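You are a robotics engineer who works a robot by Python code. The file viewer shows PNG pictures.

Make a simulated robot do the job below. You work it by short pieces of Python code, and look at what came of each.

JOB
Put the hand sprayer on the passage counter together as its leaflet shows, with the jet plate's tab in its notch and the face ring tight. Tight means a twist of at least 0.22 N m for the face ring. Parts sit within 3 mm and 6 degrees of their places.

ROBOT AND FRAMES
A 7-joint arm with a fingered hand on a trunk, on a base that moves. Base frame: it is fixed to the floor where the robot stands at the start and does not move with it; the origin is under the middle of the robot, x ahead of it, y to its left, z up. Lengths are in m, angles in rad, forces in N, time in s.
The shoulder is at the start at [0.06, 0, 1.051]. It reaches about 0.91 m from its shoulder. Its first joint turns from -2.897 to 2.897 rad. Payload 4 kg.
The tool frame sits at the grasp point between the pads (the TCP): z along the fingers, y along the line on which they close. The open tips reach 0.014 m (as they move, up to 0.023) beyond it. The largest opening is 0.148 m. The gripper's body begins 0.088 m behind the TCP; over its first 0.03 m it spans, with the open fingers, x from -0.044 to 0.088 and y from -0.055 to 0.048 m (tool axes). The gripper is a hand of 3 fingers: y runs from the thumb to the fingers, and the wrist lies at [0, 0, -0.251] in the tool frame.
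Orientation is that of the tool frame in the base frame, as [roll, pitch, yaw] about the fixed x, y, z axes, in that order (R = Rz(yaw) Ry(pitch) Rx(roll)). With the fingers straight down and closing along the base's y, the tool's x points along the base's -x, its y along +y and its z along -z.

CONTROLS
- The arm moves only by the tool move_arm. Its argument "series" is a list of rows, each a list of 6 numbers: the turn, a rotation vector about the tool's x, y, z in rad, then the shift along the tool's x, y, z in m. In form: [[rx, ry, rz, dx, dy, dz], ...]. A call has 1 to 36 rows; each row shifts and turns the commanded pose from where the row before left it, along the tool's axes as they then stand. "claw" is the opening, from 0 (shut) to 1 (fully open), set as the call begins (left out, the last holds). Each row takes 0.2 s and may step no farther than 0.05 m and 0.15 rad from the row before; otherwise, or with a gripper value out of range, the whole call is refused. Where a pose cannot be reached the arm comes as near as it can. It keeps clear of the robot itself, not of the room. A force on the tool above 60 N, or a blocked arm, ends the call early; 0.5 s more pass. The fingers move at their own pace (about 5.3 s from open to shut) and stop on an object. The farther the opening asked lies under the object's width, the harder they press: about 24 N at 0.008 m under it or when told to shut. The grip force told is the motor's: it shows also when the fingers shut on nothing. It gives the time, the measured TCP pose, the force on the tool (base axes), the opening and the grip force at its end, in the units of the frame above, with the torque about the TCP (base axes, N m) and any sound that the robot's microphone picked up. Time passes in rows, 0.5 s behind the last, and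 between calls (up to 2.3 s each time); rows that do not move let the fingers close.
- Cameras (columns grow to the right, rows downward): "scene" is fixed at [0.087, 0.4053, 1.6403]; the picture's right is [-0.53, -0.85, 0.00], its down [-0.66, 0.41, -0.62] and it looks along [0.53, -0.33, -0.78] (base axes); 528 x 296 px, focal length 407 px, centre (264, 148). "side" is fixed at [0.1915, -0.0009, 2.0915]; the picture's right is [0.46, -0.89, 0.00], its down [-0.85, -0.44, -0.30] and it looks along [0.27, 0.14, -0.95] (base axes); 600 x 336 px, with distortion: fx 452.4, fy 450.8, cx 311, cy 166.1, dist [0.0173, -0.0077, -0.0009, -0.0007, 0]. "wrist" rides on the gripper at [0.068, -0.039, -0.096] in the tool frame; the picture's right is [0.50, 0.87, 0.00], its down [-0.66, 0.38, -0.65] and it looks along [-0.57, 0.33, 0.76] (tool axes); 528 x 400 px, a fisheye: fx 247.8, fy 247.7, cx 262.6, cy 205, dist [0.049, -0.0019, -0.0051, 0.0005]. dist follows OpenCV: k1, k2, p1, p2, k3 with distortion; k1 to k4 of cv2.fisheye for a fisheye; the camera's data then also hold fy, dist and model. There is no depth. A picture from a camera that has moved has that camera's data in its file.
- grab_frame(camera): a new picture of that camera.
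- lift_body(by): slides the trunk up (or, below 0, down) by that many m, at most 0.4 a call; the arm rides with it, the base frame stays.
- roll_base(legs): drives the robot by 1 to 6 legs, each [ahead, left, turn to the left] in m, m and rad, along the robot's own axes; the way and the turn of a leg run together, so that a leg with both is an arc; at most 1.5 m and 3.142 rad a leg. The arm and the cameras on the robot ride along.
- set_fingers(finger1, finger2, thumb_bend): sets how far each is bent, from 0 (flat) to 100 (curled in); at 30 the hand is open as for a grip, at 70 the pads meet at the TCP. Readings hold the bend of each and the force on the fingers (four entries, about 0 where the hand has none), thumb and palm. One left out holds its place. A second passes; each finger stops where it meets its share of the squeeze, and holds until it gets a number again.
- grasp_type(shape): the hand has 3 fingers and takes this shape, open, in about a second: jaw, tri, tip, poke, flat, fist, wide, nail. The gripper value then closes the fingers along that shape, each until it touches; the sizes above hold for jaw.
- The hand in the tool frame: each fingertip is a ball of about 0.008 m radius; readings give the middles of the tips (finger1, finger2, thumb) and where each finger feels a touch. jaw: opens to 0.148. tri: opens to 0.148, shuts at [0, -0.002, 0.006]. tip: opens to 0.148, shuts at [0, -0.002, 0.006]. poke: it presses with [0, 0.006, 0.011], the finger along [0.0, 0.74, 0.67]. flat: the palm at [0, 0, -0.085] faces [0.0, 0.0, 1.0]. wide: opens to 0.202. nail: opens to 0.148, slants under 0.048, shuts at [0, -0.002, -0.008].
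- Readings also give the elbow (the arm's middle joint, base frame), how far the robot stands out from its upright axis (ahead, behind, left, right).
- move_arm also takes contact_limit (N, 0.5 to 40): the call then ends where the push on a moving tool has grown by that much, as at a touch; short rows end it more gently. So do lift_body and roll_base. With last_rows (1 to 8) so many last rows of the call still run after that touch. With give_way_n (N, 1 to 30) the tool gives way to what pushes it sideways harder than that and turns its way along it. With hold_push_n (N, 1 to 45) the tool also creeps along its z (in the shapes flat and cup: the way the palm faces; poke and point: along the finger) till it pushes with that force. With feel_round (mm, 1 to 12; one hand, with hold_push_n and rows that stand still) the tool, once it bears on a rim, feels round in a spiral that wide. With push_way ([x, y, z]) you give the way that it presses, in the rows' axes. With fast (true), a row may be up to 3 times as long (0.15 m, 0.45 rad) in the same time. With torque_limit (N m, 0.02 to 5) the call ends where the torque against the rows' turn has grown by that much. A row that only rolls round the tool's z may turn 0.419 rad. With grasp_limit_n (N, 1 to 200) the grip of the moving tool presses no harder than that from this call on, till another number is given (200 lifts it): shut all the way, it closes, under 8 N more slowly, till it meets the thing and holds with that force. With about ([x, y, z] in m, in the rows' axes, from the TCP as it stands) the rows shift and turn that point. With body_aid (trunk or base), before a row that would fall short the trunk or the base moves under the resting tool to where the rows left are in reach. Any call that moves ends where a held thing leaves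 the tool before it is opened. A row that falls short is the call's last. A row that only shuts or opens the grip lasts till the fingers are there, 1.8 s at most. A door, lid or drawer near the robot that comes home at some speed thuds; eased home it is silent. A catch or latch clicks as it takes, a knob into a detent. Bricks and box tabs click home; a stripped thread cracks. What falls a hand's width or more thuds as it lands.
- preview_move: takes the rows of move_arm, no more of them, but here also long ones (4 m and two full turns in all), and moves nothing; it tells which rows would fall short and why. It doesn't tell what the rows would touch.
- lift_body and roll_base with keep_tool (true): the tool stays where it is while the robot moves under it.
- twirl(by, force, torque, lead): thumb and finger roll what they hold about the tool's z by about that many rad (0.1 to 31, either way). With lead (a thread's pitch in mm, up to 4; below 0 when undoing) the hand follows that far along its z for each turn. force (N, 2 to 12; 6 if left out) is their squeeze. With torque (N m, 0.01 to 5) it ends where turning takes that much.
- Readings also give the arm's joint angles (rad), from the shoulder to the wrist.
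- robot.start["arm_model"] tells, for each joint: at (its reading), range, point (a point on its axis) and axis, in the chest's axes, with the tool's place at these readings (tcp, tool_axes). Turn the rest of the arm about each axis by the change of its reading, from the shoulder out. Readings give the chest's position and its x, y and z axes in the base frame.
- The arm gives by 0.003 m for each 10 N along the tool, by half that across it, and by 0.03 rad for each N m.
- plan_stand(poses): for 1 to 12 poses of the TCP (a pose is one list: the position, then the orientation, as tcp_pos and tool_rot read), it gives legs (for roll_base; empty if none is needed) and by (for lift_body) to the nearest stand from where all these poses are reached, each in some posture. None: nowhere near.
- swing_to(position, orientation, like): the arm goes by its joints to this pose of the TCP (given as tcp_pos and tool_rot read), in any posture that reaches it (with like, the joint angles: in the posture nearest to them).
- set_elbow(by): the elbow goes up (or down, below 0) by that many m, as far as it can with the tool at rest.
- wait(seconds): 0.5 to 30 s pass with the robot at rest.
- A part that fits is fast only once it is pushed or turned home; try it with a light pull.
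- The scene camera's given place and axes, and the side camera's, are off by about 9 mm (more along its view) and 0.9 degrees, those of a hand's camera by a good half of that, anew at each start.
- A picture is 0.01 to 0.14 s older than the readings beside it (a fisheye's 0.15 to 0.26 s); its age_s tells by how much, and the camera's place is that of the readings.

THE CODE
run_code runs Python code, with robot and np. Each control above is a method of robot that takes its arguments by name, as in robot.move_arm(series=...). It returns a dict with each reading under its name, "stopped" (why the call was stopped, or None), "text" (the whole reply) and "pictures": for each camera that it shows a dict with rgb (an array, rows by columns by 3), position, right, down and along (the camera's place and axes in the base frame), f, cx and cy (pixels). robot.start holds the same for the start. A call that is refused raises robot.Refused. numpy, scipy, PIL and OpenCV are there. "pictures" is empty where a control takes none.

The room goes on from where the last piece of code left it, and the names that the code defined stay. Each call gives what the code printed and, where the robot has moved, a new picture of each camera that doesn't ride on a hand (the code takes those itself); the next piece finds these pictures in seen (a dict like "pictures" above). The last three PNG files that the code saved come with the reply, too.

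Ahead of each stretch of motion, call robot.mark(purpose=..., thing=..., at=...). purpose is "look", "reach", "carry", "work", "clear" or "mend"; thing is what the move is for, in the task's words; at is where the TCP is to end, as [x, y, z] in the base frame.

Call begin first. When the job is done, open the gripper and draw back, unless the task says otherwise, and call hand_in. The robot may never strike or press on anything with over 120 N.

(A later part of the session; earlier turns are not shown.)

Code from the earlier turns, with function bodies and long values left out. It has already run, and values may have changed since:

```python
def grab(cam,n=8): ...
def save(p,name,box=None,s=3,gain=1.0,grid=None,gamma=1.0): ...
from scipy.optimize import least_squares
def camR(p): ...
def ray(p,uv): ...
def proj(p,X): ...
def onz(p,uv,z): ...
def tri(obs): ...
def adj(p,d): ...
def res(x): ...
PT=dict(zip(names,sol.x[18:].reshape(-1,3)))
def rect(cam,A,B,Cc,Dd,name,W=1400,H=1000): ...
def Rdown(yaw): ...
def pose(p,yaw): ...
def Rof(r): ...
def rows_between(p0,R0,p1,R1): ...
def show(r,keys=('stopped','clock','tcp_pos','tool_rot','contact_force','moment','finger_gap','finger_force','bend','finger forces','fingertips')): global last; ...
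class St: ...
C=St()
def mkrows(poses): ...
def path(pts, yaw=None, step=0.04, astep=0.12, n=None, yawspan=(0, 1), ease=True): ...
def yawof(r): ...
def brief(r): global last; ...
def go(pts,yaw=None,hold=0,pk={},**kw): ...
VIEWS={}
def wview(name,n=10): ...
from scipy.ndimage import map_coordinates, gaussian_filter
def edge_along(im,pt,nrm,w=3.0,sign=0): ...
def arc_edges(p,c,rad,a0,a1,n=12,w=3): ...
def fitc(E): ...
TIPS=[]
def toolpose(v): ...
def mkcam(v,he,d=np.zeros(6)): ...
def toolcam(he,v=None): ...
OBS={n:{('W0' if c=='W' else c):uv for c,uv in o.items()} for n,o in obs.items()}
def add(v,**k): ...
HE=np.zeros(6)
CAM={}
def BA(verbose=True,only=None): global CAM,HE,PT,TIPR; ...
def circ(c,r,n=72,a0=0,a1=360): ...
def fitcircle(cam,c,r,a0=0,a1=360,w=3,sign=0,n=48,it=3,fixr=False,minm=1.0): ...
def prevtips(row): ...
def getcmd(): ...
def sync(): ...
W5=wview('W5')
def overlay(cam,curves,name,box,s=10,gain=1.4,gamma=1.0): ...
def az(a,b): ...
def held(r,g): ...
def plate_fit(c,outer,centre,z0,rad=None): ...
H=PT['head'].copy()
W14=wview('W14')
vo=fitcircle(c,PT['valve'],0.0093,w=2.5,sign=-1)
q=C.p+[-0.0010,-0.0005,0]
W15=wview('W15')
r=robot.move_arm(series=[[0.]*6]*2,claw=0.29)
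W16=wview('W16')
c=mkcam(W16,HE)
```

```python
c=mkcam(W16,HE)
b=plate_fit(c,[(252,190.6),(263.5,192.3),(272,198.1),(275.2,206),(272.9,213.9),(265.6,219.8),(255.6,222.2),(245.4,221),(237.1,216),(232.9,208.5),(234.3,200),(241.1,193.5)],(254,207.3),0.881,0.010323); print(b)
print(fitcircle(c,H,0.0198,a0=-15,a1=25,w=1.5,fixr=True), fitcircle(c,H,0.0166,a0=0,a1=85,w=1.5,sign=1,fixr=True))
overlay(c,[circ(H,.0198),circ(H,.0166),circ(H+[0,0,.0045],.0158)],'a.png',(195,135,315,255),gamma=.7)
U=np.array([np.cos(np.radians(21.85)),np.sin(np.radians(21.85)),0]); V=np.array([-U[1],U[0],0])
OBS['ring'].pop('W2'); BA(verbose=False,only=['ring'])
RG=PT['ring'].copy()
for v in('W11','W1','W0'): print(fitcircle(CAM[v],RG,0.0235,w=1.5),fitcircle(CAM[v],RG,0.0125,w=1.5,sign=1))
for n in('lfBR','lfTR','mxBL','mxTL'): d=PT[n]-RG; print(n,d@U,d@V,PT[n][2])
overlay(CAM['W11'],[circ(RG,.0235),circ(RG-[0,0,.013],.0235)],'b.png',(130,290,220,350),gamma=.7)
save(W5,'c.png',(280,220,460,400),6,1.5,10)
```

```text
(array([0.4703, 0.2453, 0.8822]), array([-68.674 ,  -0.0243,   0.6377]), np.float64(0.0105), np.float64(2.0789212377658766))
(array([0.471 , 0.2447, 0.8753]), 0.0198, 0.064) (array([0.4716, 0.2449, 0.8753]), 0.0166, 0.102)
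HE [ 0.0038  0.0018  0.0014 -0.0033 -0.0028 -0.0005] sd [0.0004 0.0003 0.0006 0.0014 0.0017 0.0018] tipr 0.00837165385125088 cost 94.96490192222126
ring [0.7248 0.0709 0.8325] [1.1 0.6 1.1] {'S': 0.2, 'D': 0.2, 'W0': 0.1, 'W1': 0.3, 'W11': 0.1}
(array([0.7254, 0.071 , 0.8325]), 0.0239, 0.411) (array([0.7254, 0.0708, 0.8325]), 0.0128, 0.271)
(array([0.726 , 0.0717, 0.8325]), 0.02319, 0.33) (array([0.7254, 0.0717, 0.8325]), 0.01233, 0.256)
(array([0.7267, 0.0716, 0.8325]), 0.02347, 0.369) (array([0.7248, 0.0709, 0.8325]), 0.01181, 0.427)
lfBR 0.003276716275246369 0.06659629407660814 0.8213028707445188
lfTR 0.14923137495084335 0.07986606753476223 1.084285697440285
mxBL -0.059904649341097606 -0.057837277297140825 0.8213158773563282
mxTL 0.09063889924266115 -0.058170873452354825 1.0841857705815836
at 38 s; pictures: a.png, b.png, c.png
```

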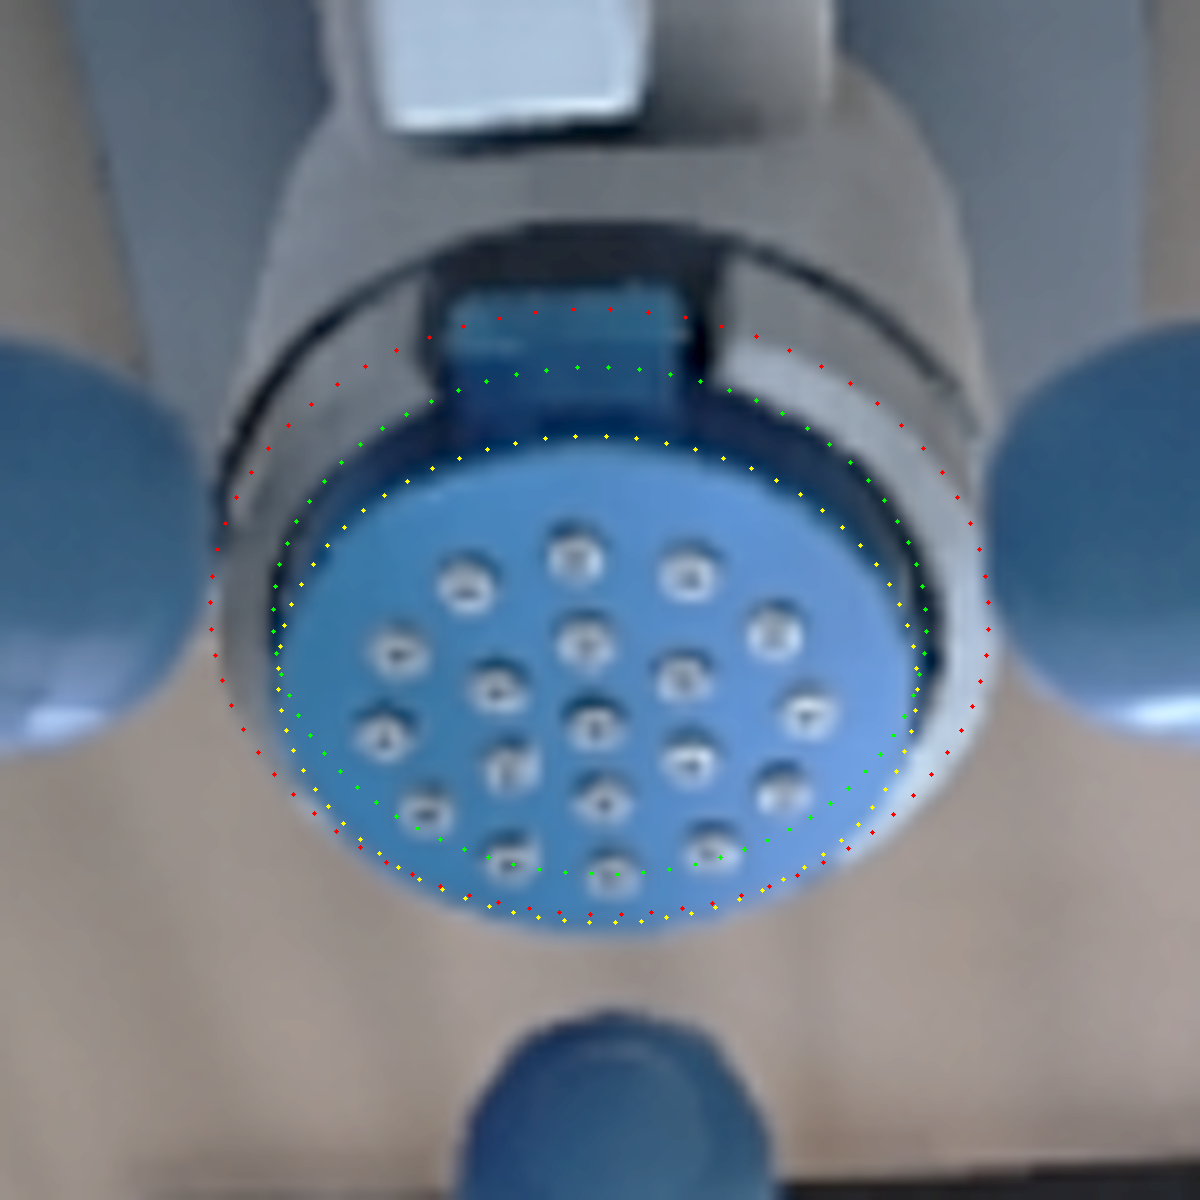

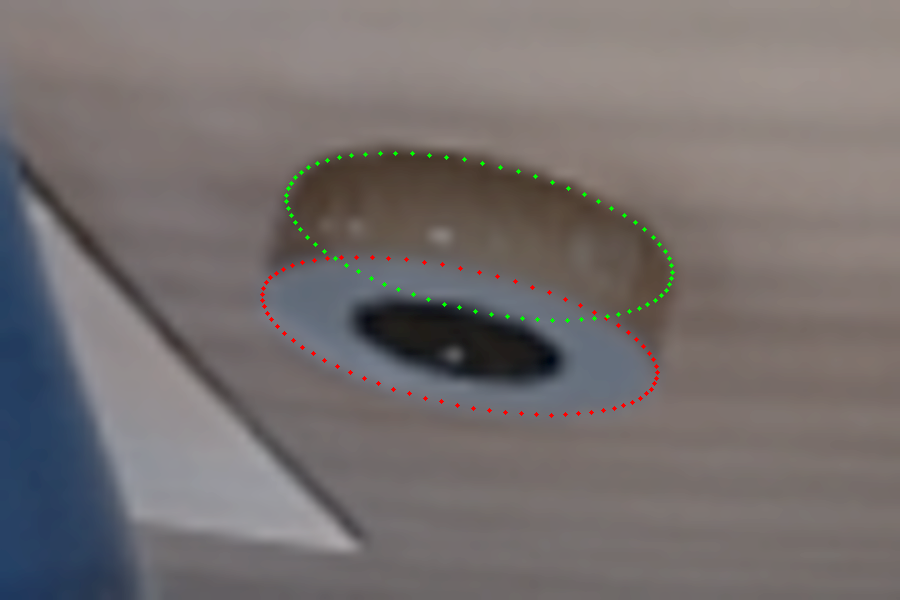

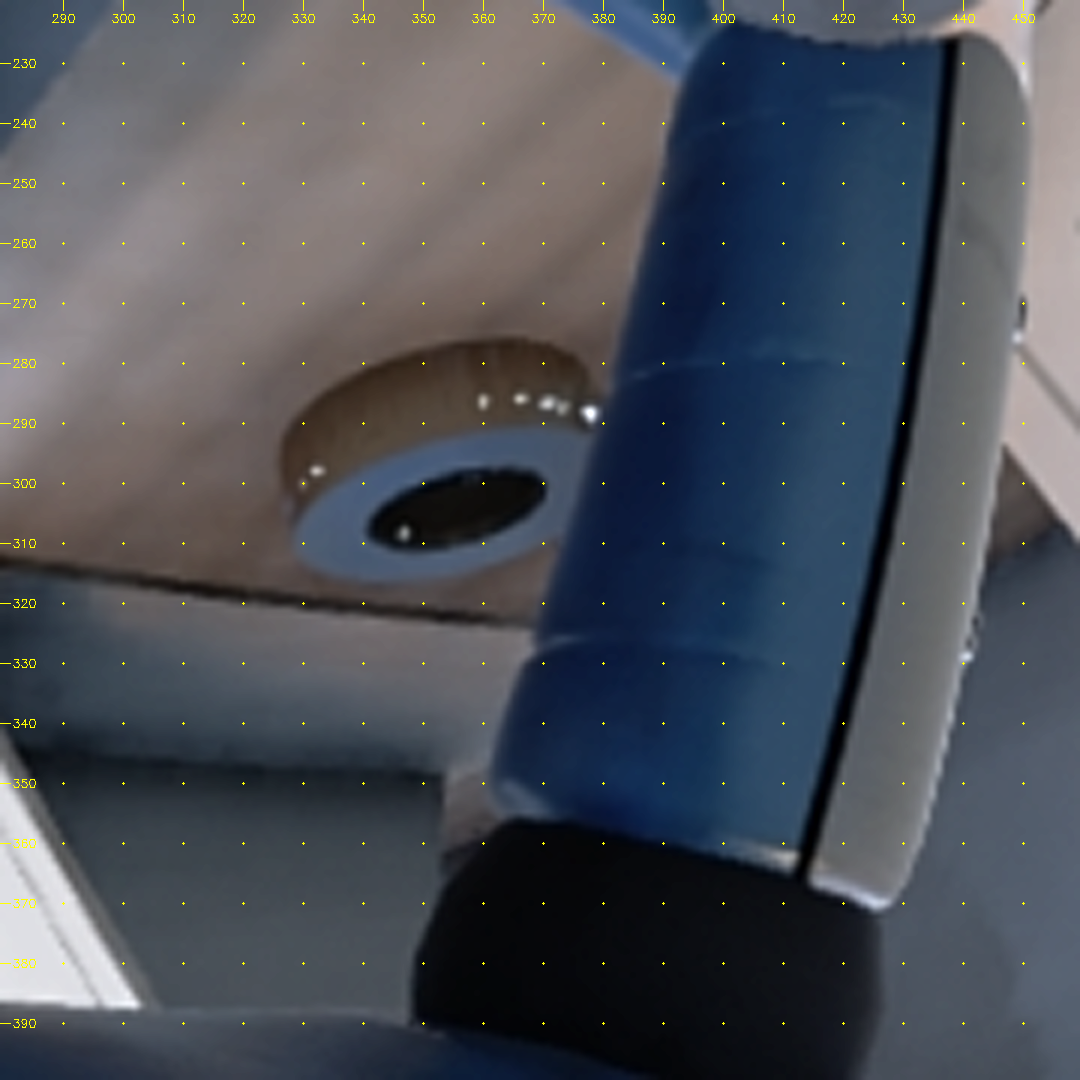

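```python
robot.mark(purpose='reach',thing='face ring',at=[0.725,0.071,0.836])
r=robot.grasp_type(shape='tip'); brief(r)
q=np.array([0.7255,0.071,0])+0.002*V
r=go([[0.471,0.2438,0.945],q-0.13*U+[0,0,0.945],q+[0,0,0.93],q+[0,0,0.866]],yaw=-30,claw=0.41,pk=dict(step=0.027,yawspan=(0.1,0.7)))
W17=wview('W17'); c=mkcam(W17,HE); print(c['tp'][0])
save(W17,'a.png',(180,110,330,260),8,1.3,10,gamma=.8); save(W17,'b.png',None,2.5,1.1,20)
```

```text
clock: 38.7 | tcp_pos: [0.4716, 0.2451, 0.8774] | tool_rot: [3.141, -0.003, 1.356] | contact_force: [-0.1, 1.0, 0.3] | moment: [-0.01, 0.0, -0.01] | finger_gap: 0.1433 | finger_force: 0.1 | bend: [30.0, 31.0, 32.0] | finger forces: [0.0, 0.1, 0.1, 0.0, 0.1, 0.0] | fingertips: [[0.0701, 0.0414, 0.0061], [-0.0693, 0.0397, 0.0058], [-0.0005, -0.08, 0.0071]] | joint angles: [-0.904, 0.475, -0.368, 1.932, 0.239, 0.775, 0.62] | chest position: [0.0584, -0.0001, 1.0514]
   cmd [0.471  0.2438 0.8783] -102.5 meas-cmd mm [ 0.6  1.3 -0.9] yaw -102.31 stopped: None
clock: 44.0 | tcp_pos: [0.7254, 0.0723, 0.8686] | tool_rot: [-3.138, -0.001, 2.615] | contact_force: [-0.4, 0.2, 0.9] | moment: [0.03, 0.0, 0.01] | finger_gap: 0.0603 | finger_force: 0.1 | bend: [54.0, 54.0, 54.0] | finger forces: [0.0, 0.1, 0.0, 0.1, 0.1, 0.0] | fingertips: [[0.0339, 0.0197, 0.0065], [-0.0334, 0.0194, 0.0061], [-0.0004, -0.0374, 0.0057]] | joint angles: [-0.208, 0.984, -0.192, 0.99, 0.171, 1.183, -1.007] | joints allow a turn about the tool's z of: [4.363, -2.269] | chest position: [0.0585, -0.0002, 1.0515]
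   cmd [0.7248 0.0729 0.866 ] -30 meas-cmd mm [ 0.6 -0.6  2.6] yaw -30.17 stopped: None
[0.7248 0.0718 0.8675]
at 44 s; pictures: scene, side, a.png, b.png
```

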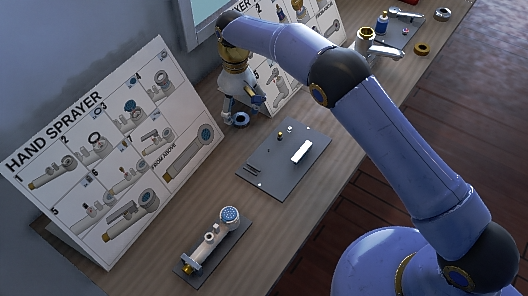

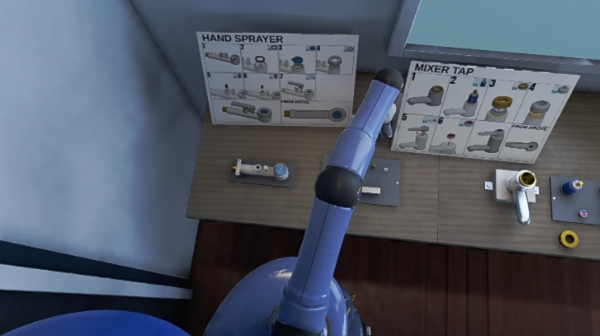

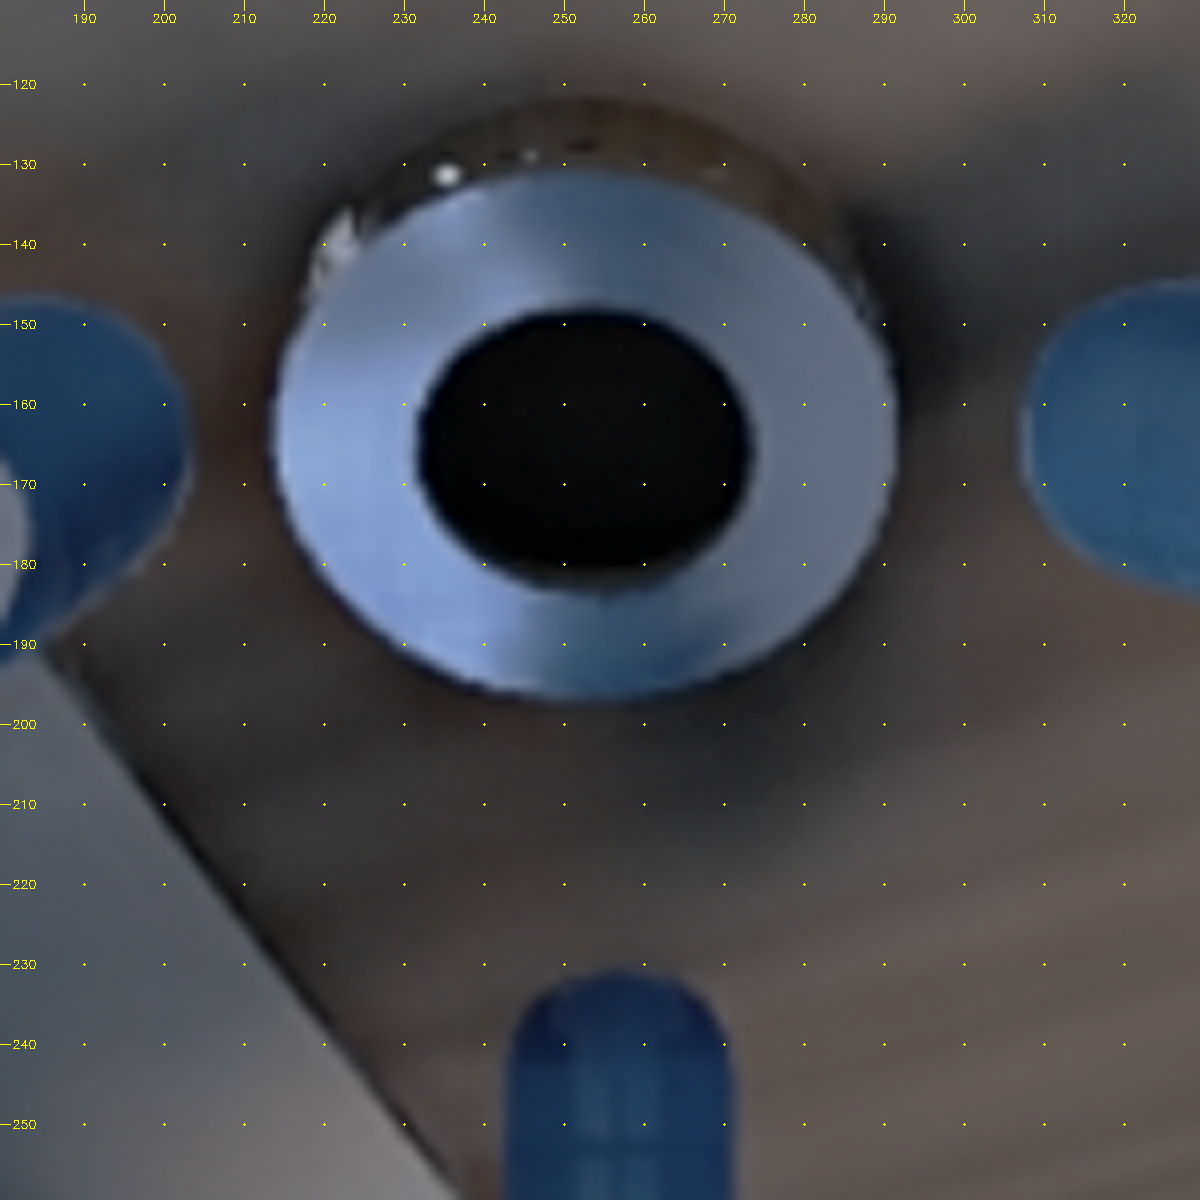

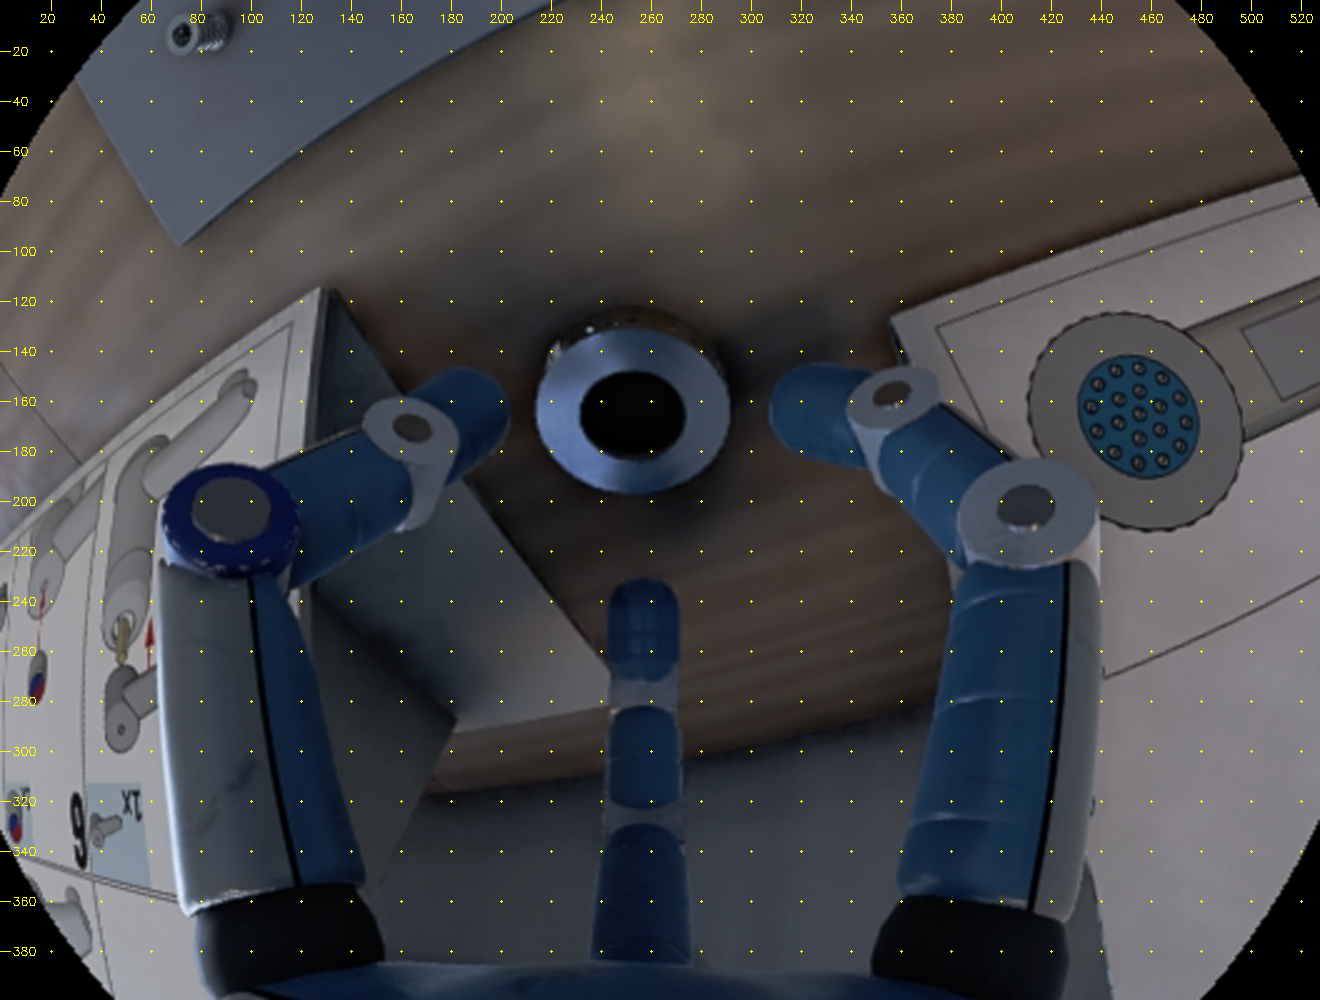

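```python
r0=onz(c,(252.7,166.5),RG[2]); fo=fitcircle(c,r0,0.0235,sign=-1,w=2.5); fi=fitcircle(c,r0,0.0125,sign=1,w=2); print(fo,fi,proj(c,fo[0]))
add('W17',ring=tuple(proj(c,fo[0])),tBR=(71.3,97.7),lfBR=(355.3,125.7),mxBL=(128.7,113.5),spring=(72.3,14.3))
VIEWS['W5']=W5; add('W5',ring=(355.7,304.3))
for i,cc,rad,a0,a1 in [(2,(184.5,165),19,-110,40),(0,(326.5,163.5),19.5,130,270),(1,(256.7,244.7),14,185,355)]:
    E=arc_edges(W17,cc,rad,a0,a1); print(fitc(E)); TIPS.append(('W17',i,E))
BA(only=['ring','spring','plung','tBR','mxBL','lfBR','head','post','valve'])
c=CAM['W17']; RG=PT['ring'].copy(); print(c['tp'][0], fitcircle(c,RG,0.0235,sign=-1,w=2.5))
save(W17,'a.png',(50,0,110,40),16,1.5,10,gamma=.8)
tc=toolcam(HE)
for nm,uv,hw in [('distal',(164.5,170.5),.009),('mid',(91.5,203),.010)]:
    o,d=ray(tc,uv); print(nm,o+d*(hw-o[0])/d[0])
```

```text
(array([0.7258, 0.0693, 0.8325]), 0.02385, 0.093) (array([0.7257, 0.0693, 0.8325]), 0.0131, 0.065) [252.5981 166.6984]
(array([184.6273, 164.9178]), np.float64(18.835485949752815))
(array([326.3347, 163.9104]), np.float64(19.434051340597186))
(array([256.7718, 245.2665]), np.float64(14.495990006708066))
HE [ 0.0041  0.0022  0.0019 -0.0041 -0.004   0.001 ] sd [0.0003 0.0003 0.0005 0.0014 0.0015 0.0016] tipr 0.008498628588685078 cost 113.82533499656952
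W0 [ 0.1  0.1 -0.2 -0.2  0.4 -0.1] tcp-cmd [-0.7 -0.5 -0.6]
W1 [-0.5 -0.  -0.2 -0.   2.4 -0. ] tcp-cmd [-0.3 -0.1  0.3]
W2 [-0.3 -0.5  1.  -0.4  0.3 -0.1] tcp-cmd [-0.8  0.2  0.1]
W3 [ 0.2 -0.  -0.7 -0.2 -0.5 -0.8] tcp-cmd [-1.5  0.6 -1.2]
W4 [-0.4 -0.3 -0.2 -0.  -0.   0.1] tcp-cmd [-0.3  0.5  9.1]
W5 [ 0.1  0.6 -0.1  0.   0.1  0.3] tcp-cmd [-0.6  0.9  1.1]
W7 [ 0.4 -0.4  0.2 -0.4 -0.2  0.9] tcp-cmd [ 0.3 -1.3 -0.5]
W8 [-0.1  0.7  0.  -0.1 -0.3  0.2] tcp-cmd [-1.2  0.1  0.5]
W10 [ 0.2  0.2 -0.1 -0.   0.  -0.1] tcp-cmd [-1.2  0.3 -0.5]
W11 [ 0.7 -0.1  1.5 -0.2 -0.5 -0.2] tcp-cmd [-1.1 -0.5  0.5]
W13 [-0.3 -0.5  2.4 -0.3  0.1  0. ] tcp-cmd [-1.2  0.3  2.6]
W17 [ 0.2  0.8 -0.4  0.3 -0.1 -0.2] tcp-cmd [ 0.2 -0.3  1.1]
ring [0.7246 0.0705 0.8337] [0.7 0.5 0.9] {'S': 0.2, 'D': 0.3, 'W0': 0.3, 'W1': 0.2, 'W11': 0.4, 'W17': 0.3, 'W5': 0.4}
plung [0.6147 0.0184 0.8495] [0.6 0.5 0.8] {'S': 0.2, 'D': 0.1, 'W0': 0.3, 'W1': 0.5, 'W2': 0.6, 'W3': 0.8, 'W7': 0.2, 'W8': 1.1}
tBR [ 0.6719 -0.0441  0.8264] [0.5 0.5 0.7] {'S': 0.2, 'D': 0.3, 'W0': 0.5, 'W1': 0.3, 'W2': 0.1, 'W7': 0.1, 'W17': 0.1}
head [0.4707 0.2451 0.8754] [0.4 0.6 1. ] {'S': 0.4, 'D': 0.3, 'W0': 0.4, 'W7': 0.2, 'W10': 0.1}
lfBR [0.7011 0.1334 0.8228] [0.6 0.4 0.8] {'S': 0.8, 'D': 0.3, 'W0': 1.4, 'W1': 0.5, 'W2': 0.7, 'W3': 0.5, 'W11': 0.1, 'W17': 0.5}
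mxBL [ 0.6899 -0.0053  0.8227] [0.6 0.6 0.8] {'S': 0.4, 'D': 0.6, 'W0': 0.9, 'W1': 0.3, 'W2': 0.6, 'W3': 0.8, 'W7': 0.7, 'W17': 1.6}
valve [0.4469 0.3048 0.8781] [0.4 0.5 2. ] {'S': 0.1, 'D': 0.3, 'W7': 0.2, 'W8': 0.0, 'W10': 0.0, 'W13': 0.2}
post [0.4555 0.2834 0.8881] [0.4 0.7 1.4] {'S': 0.2, 'D': 0.1, 'W7': 0.1, 'W8': 0.0, 'W10': 0.2, 'W13': 0.2}
spring [ 0.6242 -0.0181  0.8396] [0.5 0.6 0.8] {'W7': 0.6, 'S': 0.1, 'D': 0.4, 'W2': 0.3, 'W17': 0.1}
[0.725  0.0726 0.8671] (array([0.7248, 0.0705, 0.8337]), 0.02348, 0.083)
distal [ 0.009  -0.0448 -0.0159]
mid [ 0.01   -0.0605 -0.0454]
at 44 s; pictures: a.png
```

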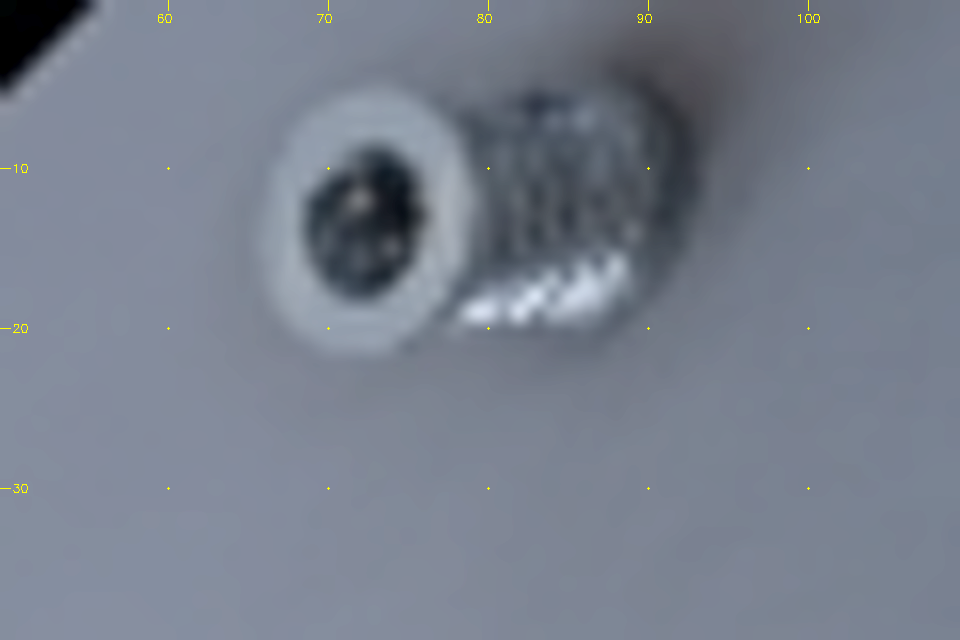

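```python
r=go([[0.7246,0.0708,0.855],[0.7246,0.0708,0.8362]],contact_limit=3,pk=dict(step=0.006))
if r['stopped']: sync()
r=robot.move_arm(series=[[0.]*6]*2,claw=0.0,grasp_limit_n=12); brief(r)
W18=wview('W18'); c=mkcam(W18,HE); print(c['tp'][0])
save(W18,'a.png',(180,125,330,275),8,1.3,10,gamma=.8)
print(fitcircle(c,RG,0.0129,sign=1,w=3))
```

```text
clock: 45.8 | tcp_pos: [0.7256, 0.0711, 0.836] | tool_rot: [-3.138, -0.001, 2.615] | contact_force: [-0.4, -0.7, 0.1] | moment: [-0.04, 0.02, -0.03] | finger_gap: 0.0603 | finger_force: 0.1 | bend: [54.0, 54.0, 54.0] | finger forces: [0.0, 0.0, 0.0, 0.1, 0.0, 0.0] | fingertips: [[0.0339, 0.0197, 0.0065], [-0.0334, 0.0194, 0.0061], [-0.0004, -0.0374, 0.0057]] | joint angles: [-0.201, 1.023, -0.183, 1.012, 0.171, 1.122, -1.014] | joints allow a turn about the tool's z of: [4.363, -2.269] | chest position: [0.0586, -0.0002, 1.0515]
   cmd [0.7246 0.0708 0.8362] -30 meas-cmd mm [ 1.   0.3 -0.2] yaw -30.17 stopped: None
clock: 47.3 | tcp_pos: [0.7255, 0.0711, 0.8361] | tool_rot: [-3.138, -0.001, 2.615] | contact_force: [-0.8, -0.1, 1.1] | mean force: [0.14, -0.01, 0.19] | moment: [0.02, -0.02, 0.01] | finger_gap: 0.0422 | finger_force: 12.4 | bend: [59.0, 59.0, 59.0] | finger forces: [10.2, 10.4, 0.0, 0.0, 10.3, 0.0] | fingertips: [[0.0248, 0.015, 0.006], [-0.0251, 0.0146, 0.0048], [0.0004, -0.0267, 0.0059]] | touch: [[0.0208, 0.0123, 0.006], [-0.0217, 0.0116, 0.0047], [-0.0006, -0.0225, 0.0058]] | joint angles: [-0.201, 1.023, -0.183, 1.014, 0.171, 1.122, -1.014] | joints allow a turn about the tool's z of: [4.363, -2.269] | chest position: [0.0586, -0.0002, 1.0515]
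   cmd [0.7246 0.0708 0.8362] -30 meas-cmd mm [ 0.9  0.3 -0.1] yaw -30.17 stopped: None
[0.7249 0.0704 0.8364]
(array([0.7265, 0.0723, 0.8337]), 0.01308, 0.056)
at 47 s; pictures: scene, side, a.png
```

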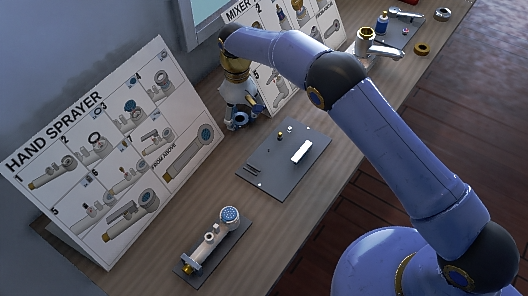

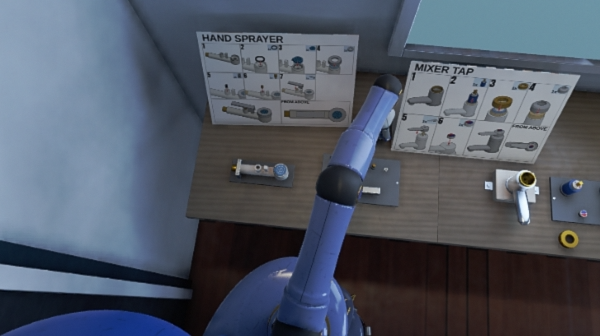

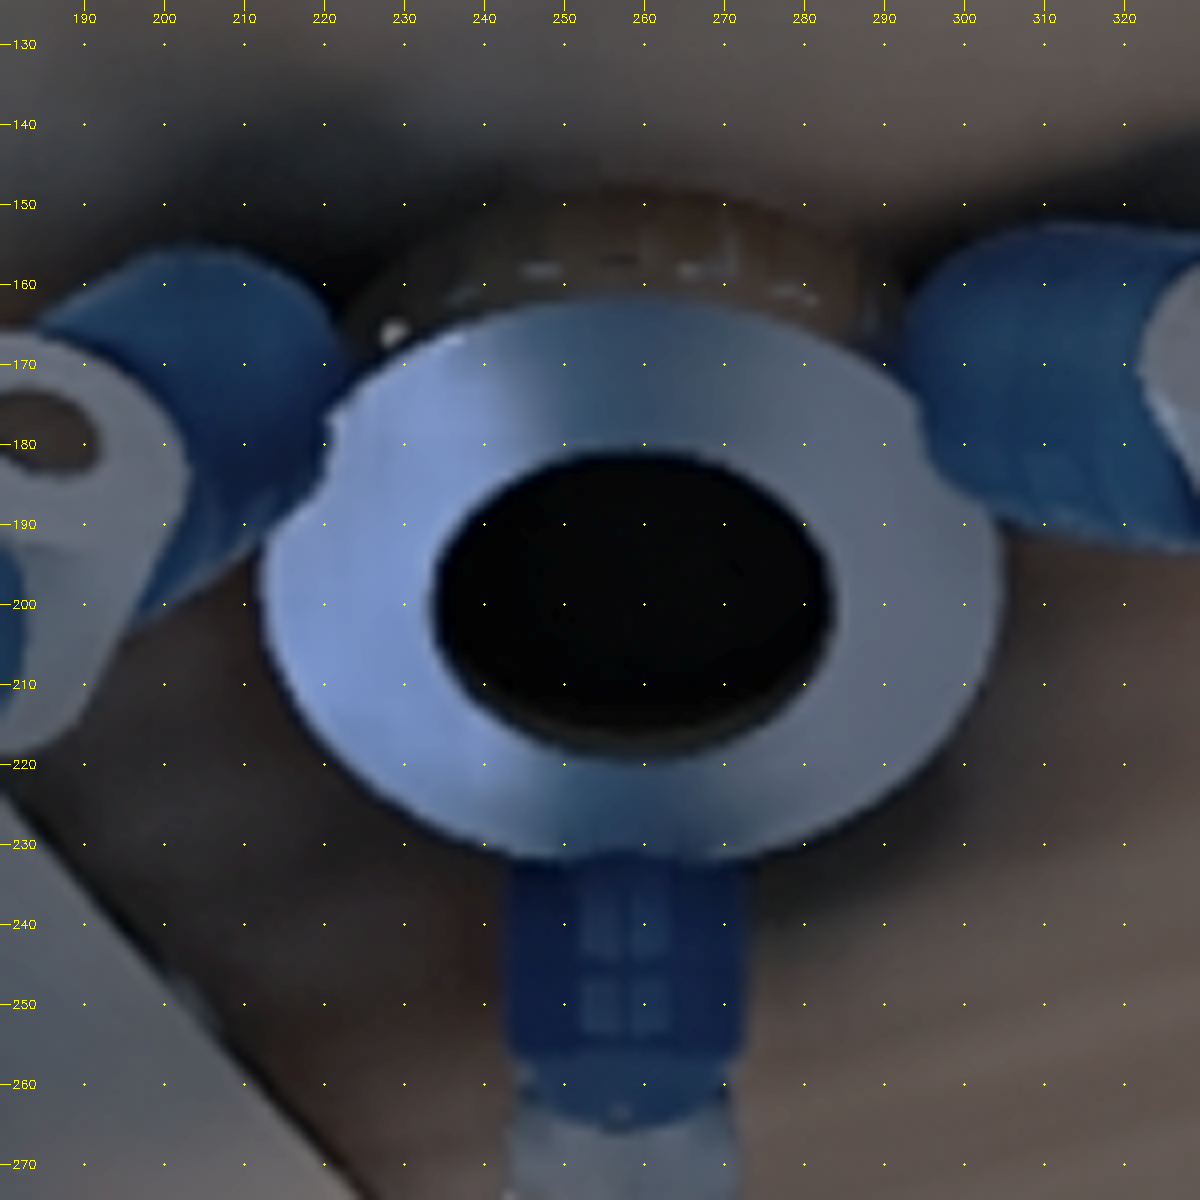

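```python
robot.mark(purpose='carry',thing='face ring',at=[0.4707,0.2451,0.889])
off=np.array([0,0.0016,0])
tg=np.array([0.4716,0.2445,0.903])-Rdown(-64)@off
p=C.p.copy()
r=go([p+[0,0,0.085],p-0.12*U+[0,0,0.11],tg+[0,0,0.045],tg],yaw=-64,pk=dict(step=0.028,yawspan=(0.4,0.95)))
W19=wview('W19'); c=mkcam(W19,HE); print(c['tp'][0])
save(W19,'a.png',(180,105,330,255),8,1.3,10,gamma=.8); save(W19,'b.png',None,2.5,1.1,20)
save(W19,'c.png',(260,40,380,160),10,1.3,10,gamma=.9)
print(proj(c,PT['valve']),proj(c,PT['post']))
```

```text
clock: 52.1 | tcp_pos: [0.4707, 0.2447, 0.9038] | tool_rot: [-3.141, 0.0, 2.024] | contact_force: [0.3, -0.3, 0.2] | moment: [0.02, -0.05, -0.01] | finger_gap: 0.0433 | finger_force: 12.0 | bend: [59.0, 59.0, 59.0] | finger forces: [10.7, 10.4, 0.1, 0.0, 10.6, 0.1] | fingertips: [[0.0244, 0.0147, 0.0046], [-0.0259, 0.0143, 0.0047], [0.0008, -0.027, 0.0046]] | touch: [[0.0199, 0.0112, 0.0049], [-0.0208, 0.0111, 0.0051], [-0.0011, -0.0224, 0.0046]] | joint angles: [-0.787, 0.414, -0.223, 1.908, 0.124, 0.833, 0.049] | joints allow a turn about the tool's z of: [3.665, -4.014] | chest position: [0.0585, -0.0002, 1.0521]
   cmd [0.4702 0.2438 0.903 ] -64 meas-cmd mm [0.5 0.9 0.8] yaw -64.03 stopped: None
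[0.4705 0.2447 0.9039]
[330.2214  83.6167] [303.925  126.2937]
at 52 s; pictures: scene, side, a.png, b.png, c.png
```

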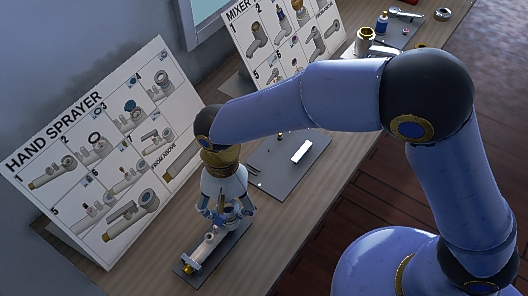

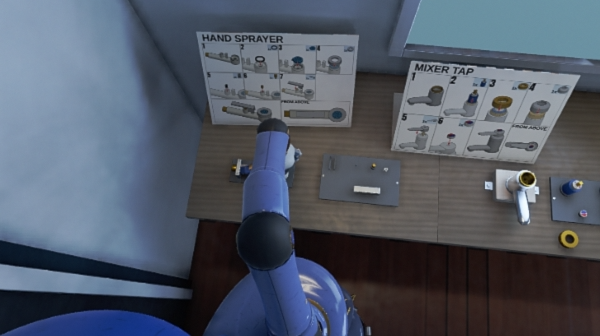

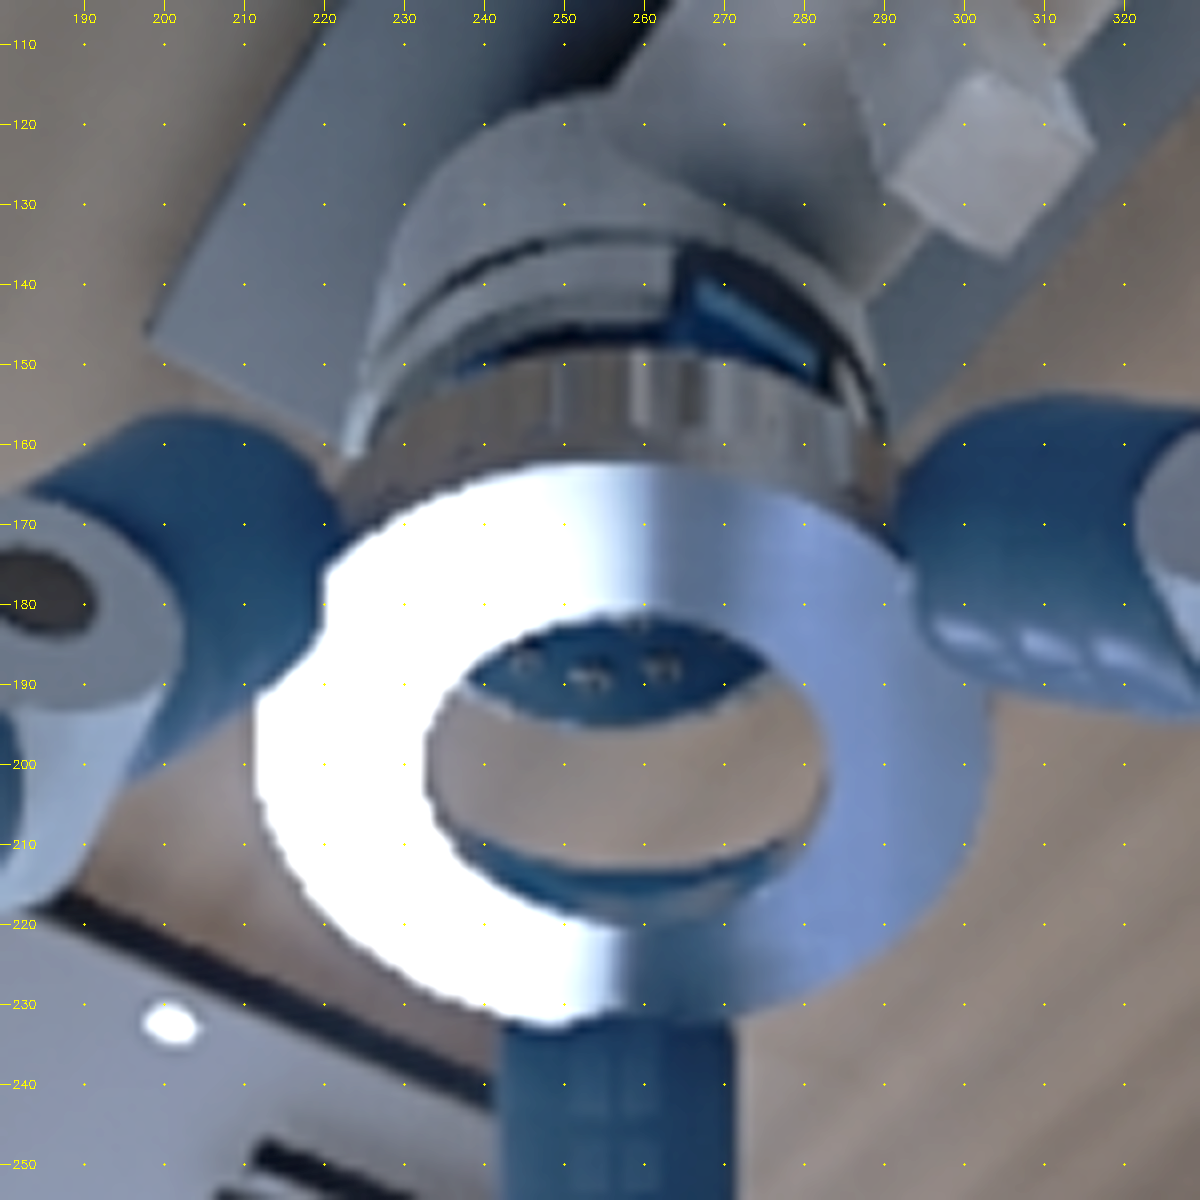

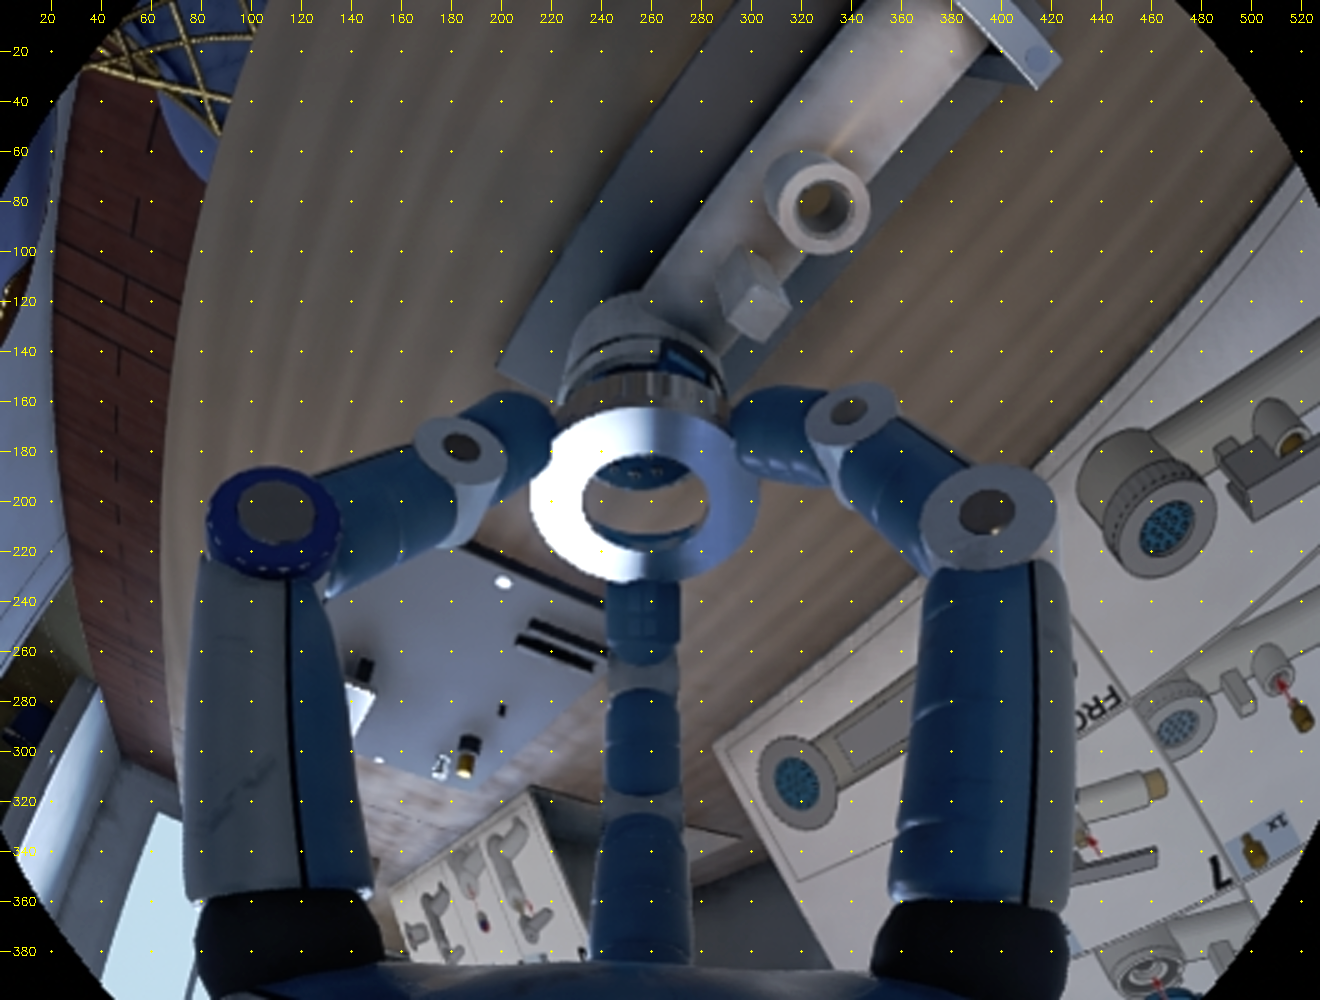

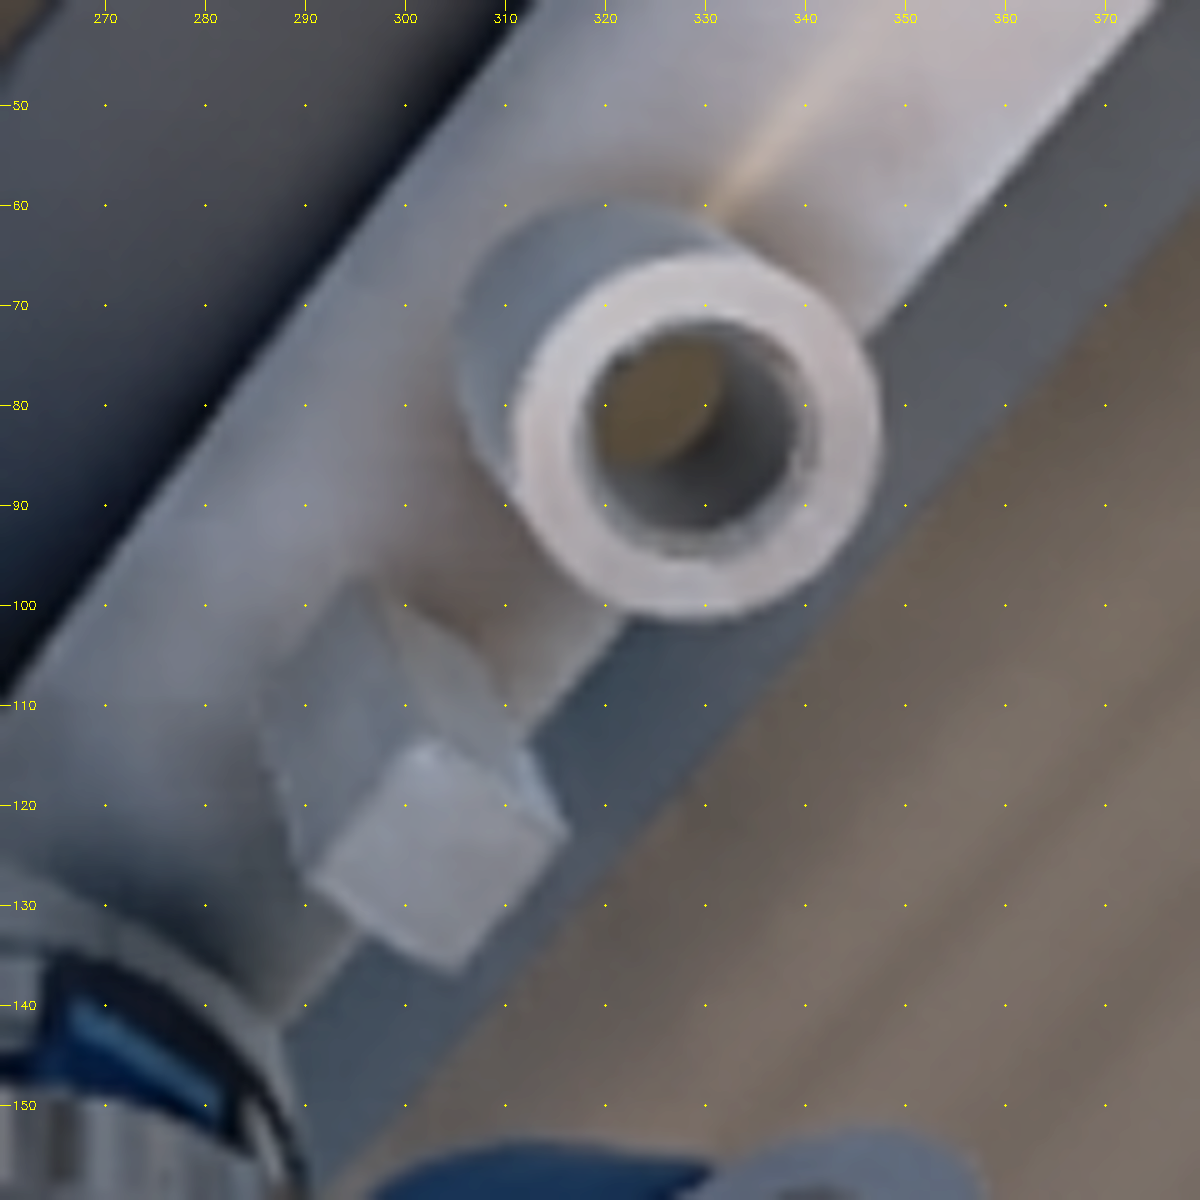

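```python
vo=fitcircle(c,onz(c,(329.3,83),.878),0.0094,w=1.5,sign=-1); print(vo,proj(c,vo[0]))
add('W19',valve=tuple(proj(c,vo[0])),post=(303.3,124.9),pA=(289.6,127.8),pB=(305,137.2),bFR=(197.6,147.2),screwL=(200.8,232.5),plung=(185.3,308.3),lfBR=(284.6,298.4),mxBL=(211.6,314.3))
BA(verbose=False,only=['head','valve','post','pA','pB','plung'])
c=CAM['W19']; tp,R=c['tp']; H=PT['head'].copy(); print('tcp',tp)
for dz in (-.0005,-.0013,-.002):
    fo=fitcircle(c,tp+R@off+[0,0,dz],0.0235,w=2); fi=fitcircle(c,tp+R@off+[0,0,dz],0.0129,w=2); print(fo,fi,R.T@(fo[0]-tp))
overlay(c,[circ(H,.0198),circ(H,.0166),circ(H-[0,0,.0085],.0205),circ(H+[0,0,.0052],.0158)],'a.png',(195,115,315,235),gamma=.8)
```

```text
(array([0.4467, 0.3045, 0.878 ]), 0.00919, 0.049) [329.4364  83.5656]
HE [ 0.0041  0.0021  0.0019 -0.0041 -0.0042  0.0006] sd [0.0003 0.0003 0.0005 0.0013 0.0014 0.0015] tipr 0.008495541498748399 cost 122.06144328615471
jet [0.5107 0.0895 0.8357] [0.3 0.3 0.8] {'S': 0.3, 'D': 0.1, 'W0': 0.4, 'W1': 0.3, 'W2': 0.2, 'W3': 0.4, 'W7': 1.3, 'W11': 0.3}
plung [0.6148 0.0183 0.8494] [0.5 0.5 0.8] {'S': 0.2, 'D': 0.1, 'W0': 0.4, 'W1': 0.4, 'W2': 0.7, 'W3': 0.8, 'W7': 0.2, 'W8': 1.0, 'W19': 0.4}
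head [0.4706 0.2452 0.8753] [0.4 0.6 1. ] {'S': 0.4, 'D': 0.3, 'W0': 0.4, 'W7': 0.2, 'W10': 0.1}
lfBR [0.7009 0.1333 0.8231] [0.6 0.4 0.8] {'S': 0.8, 'D': 0.2, 'W0': 1.4, 'W1': 0.5, 'W2': 0.6, 'W3': 0.7, 'W11': 0.1, 'W17': 0.4, 'W19': 1.3}
mxBL [ 0.6898 -0.0051  0.8229] [0.5 0.5 0.8] {'S': 0.4, 'D': 0.6, 'W0': 0.9, 'W1': 0.2, 'W2': 0.6, 'W3': 0.8, 'W7': 0.8, 'W17': 1.6, 'W19': 0.3}
valve [0.4468 0.3047 0.8777] [0.4 0.4 1.1] {'S': 0.1, 'D': 0.3, 'W7': 0.4, 'W8': 0.0, 'W10': 0.1, 'W13': 0.1, 'W19': 0.5}
post [0.4554 0.2833 0.8877] [0.4 0.4 0.9] {'S': 0.1, 'D': 0.1, 'W7': 0.1, 'W8': 0.2, 'W10': 0.2, 'W13': 0.2, 'W19': 0.7}
pA [0.4527 0.2772 0.8879] [0.4 0.4 1. ] {'W8': 0.2, 'W7': 0.1, 'W19': 0.2}
pB [0.4616 0.2808 0.8877] [0.4 0.4 1. ] {'W8': 0.1, 'W7': 0.4, 'W19': 0.6}
tcp [0.4707 0.2447 0.904 ]
(array([0.4716, 0.2458, 0.9035]), 0.02318, 0.098) (array([0.4717, 0.2459, 0.9035]), 0.01284, 0.062) [0.0006 0.0013 0.0005]
(array([0.4721, 0.2454, 0.9027]), 0.02338, 0.09) (array([0.4723, 0.2455, 0.9027]), 0.01294, 0.056) [-0.      0.0016  0.0013]
(array([0.4726, 0.245 , 0.902 ]), 0.02355, 0.09) (array([0.4728, 0.2452, 0.902 ]), 0.01303, 0.062) [-0.0006  0.0019  0.002 ]
at 52 s; pictures: a.png
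```

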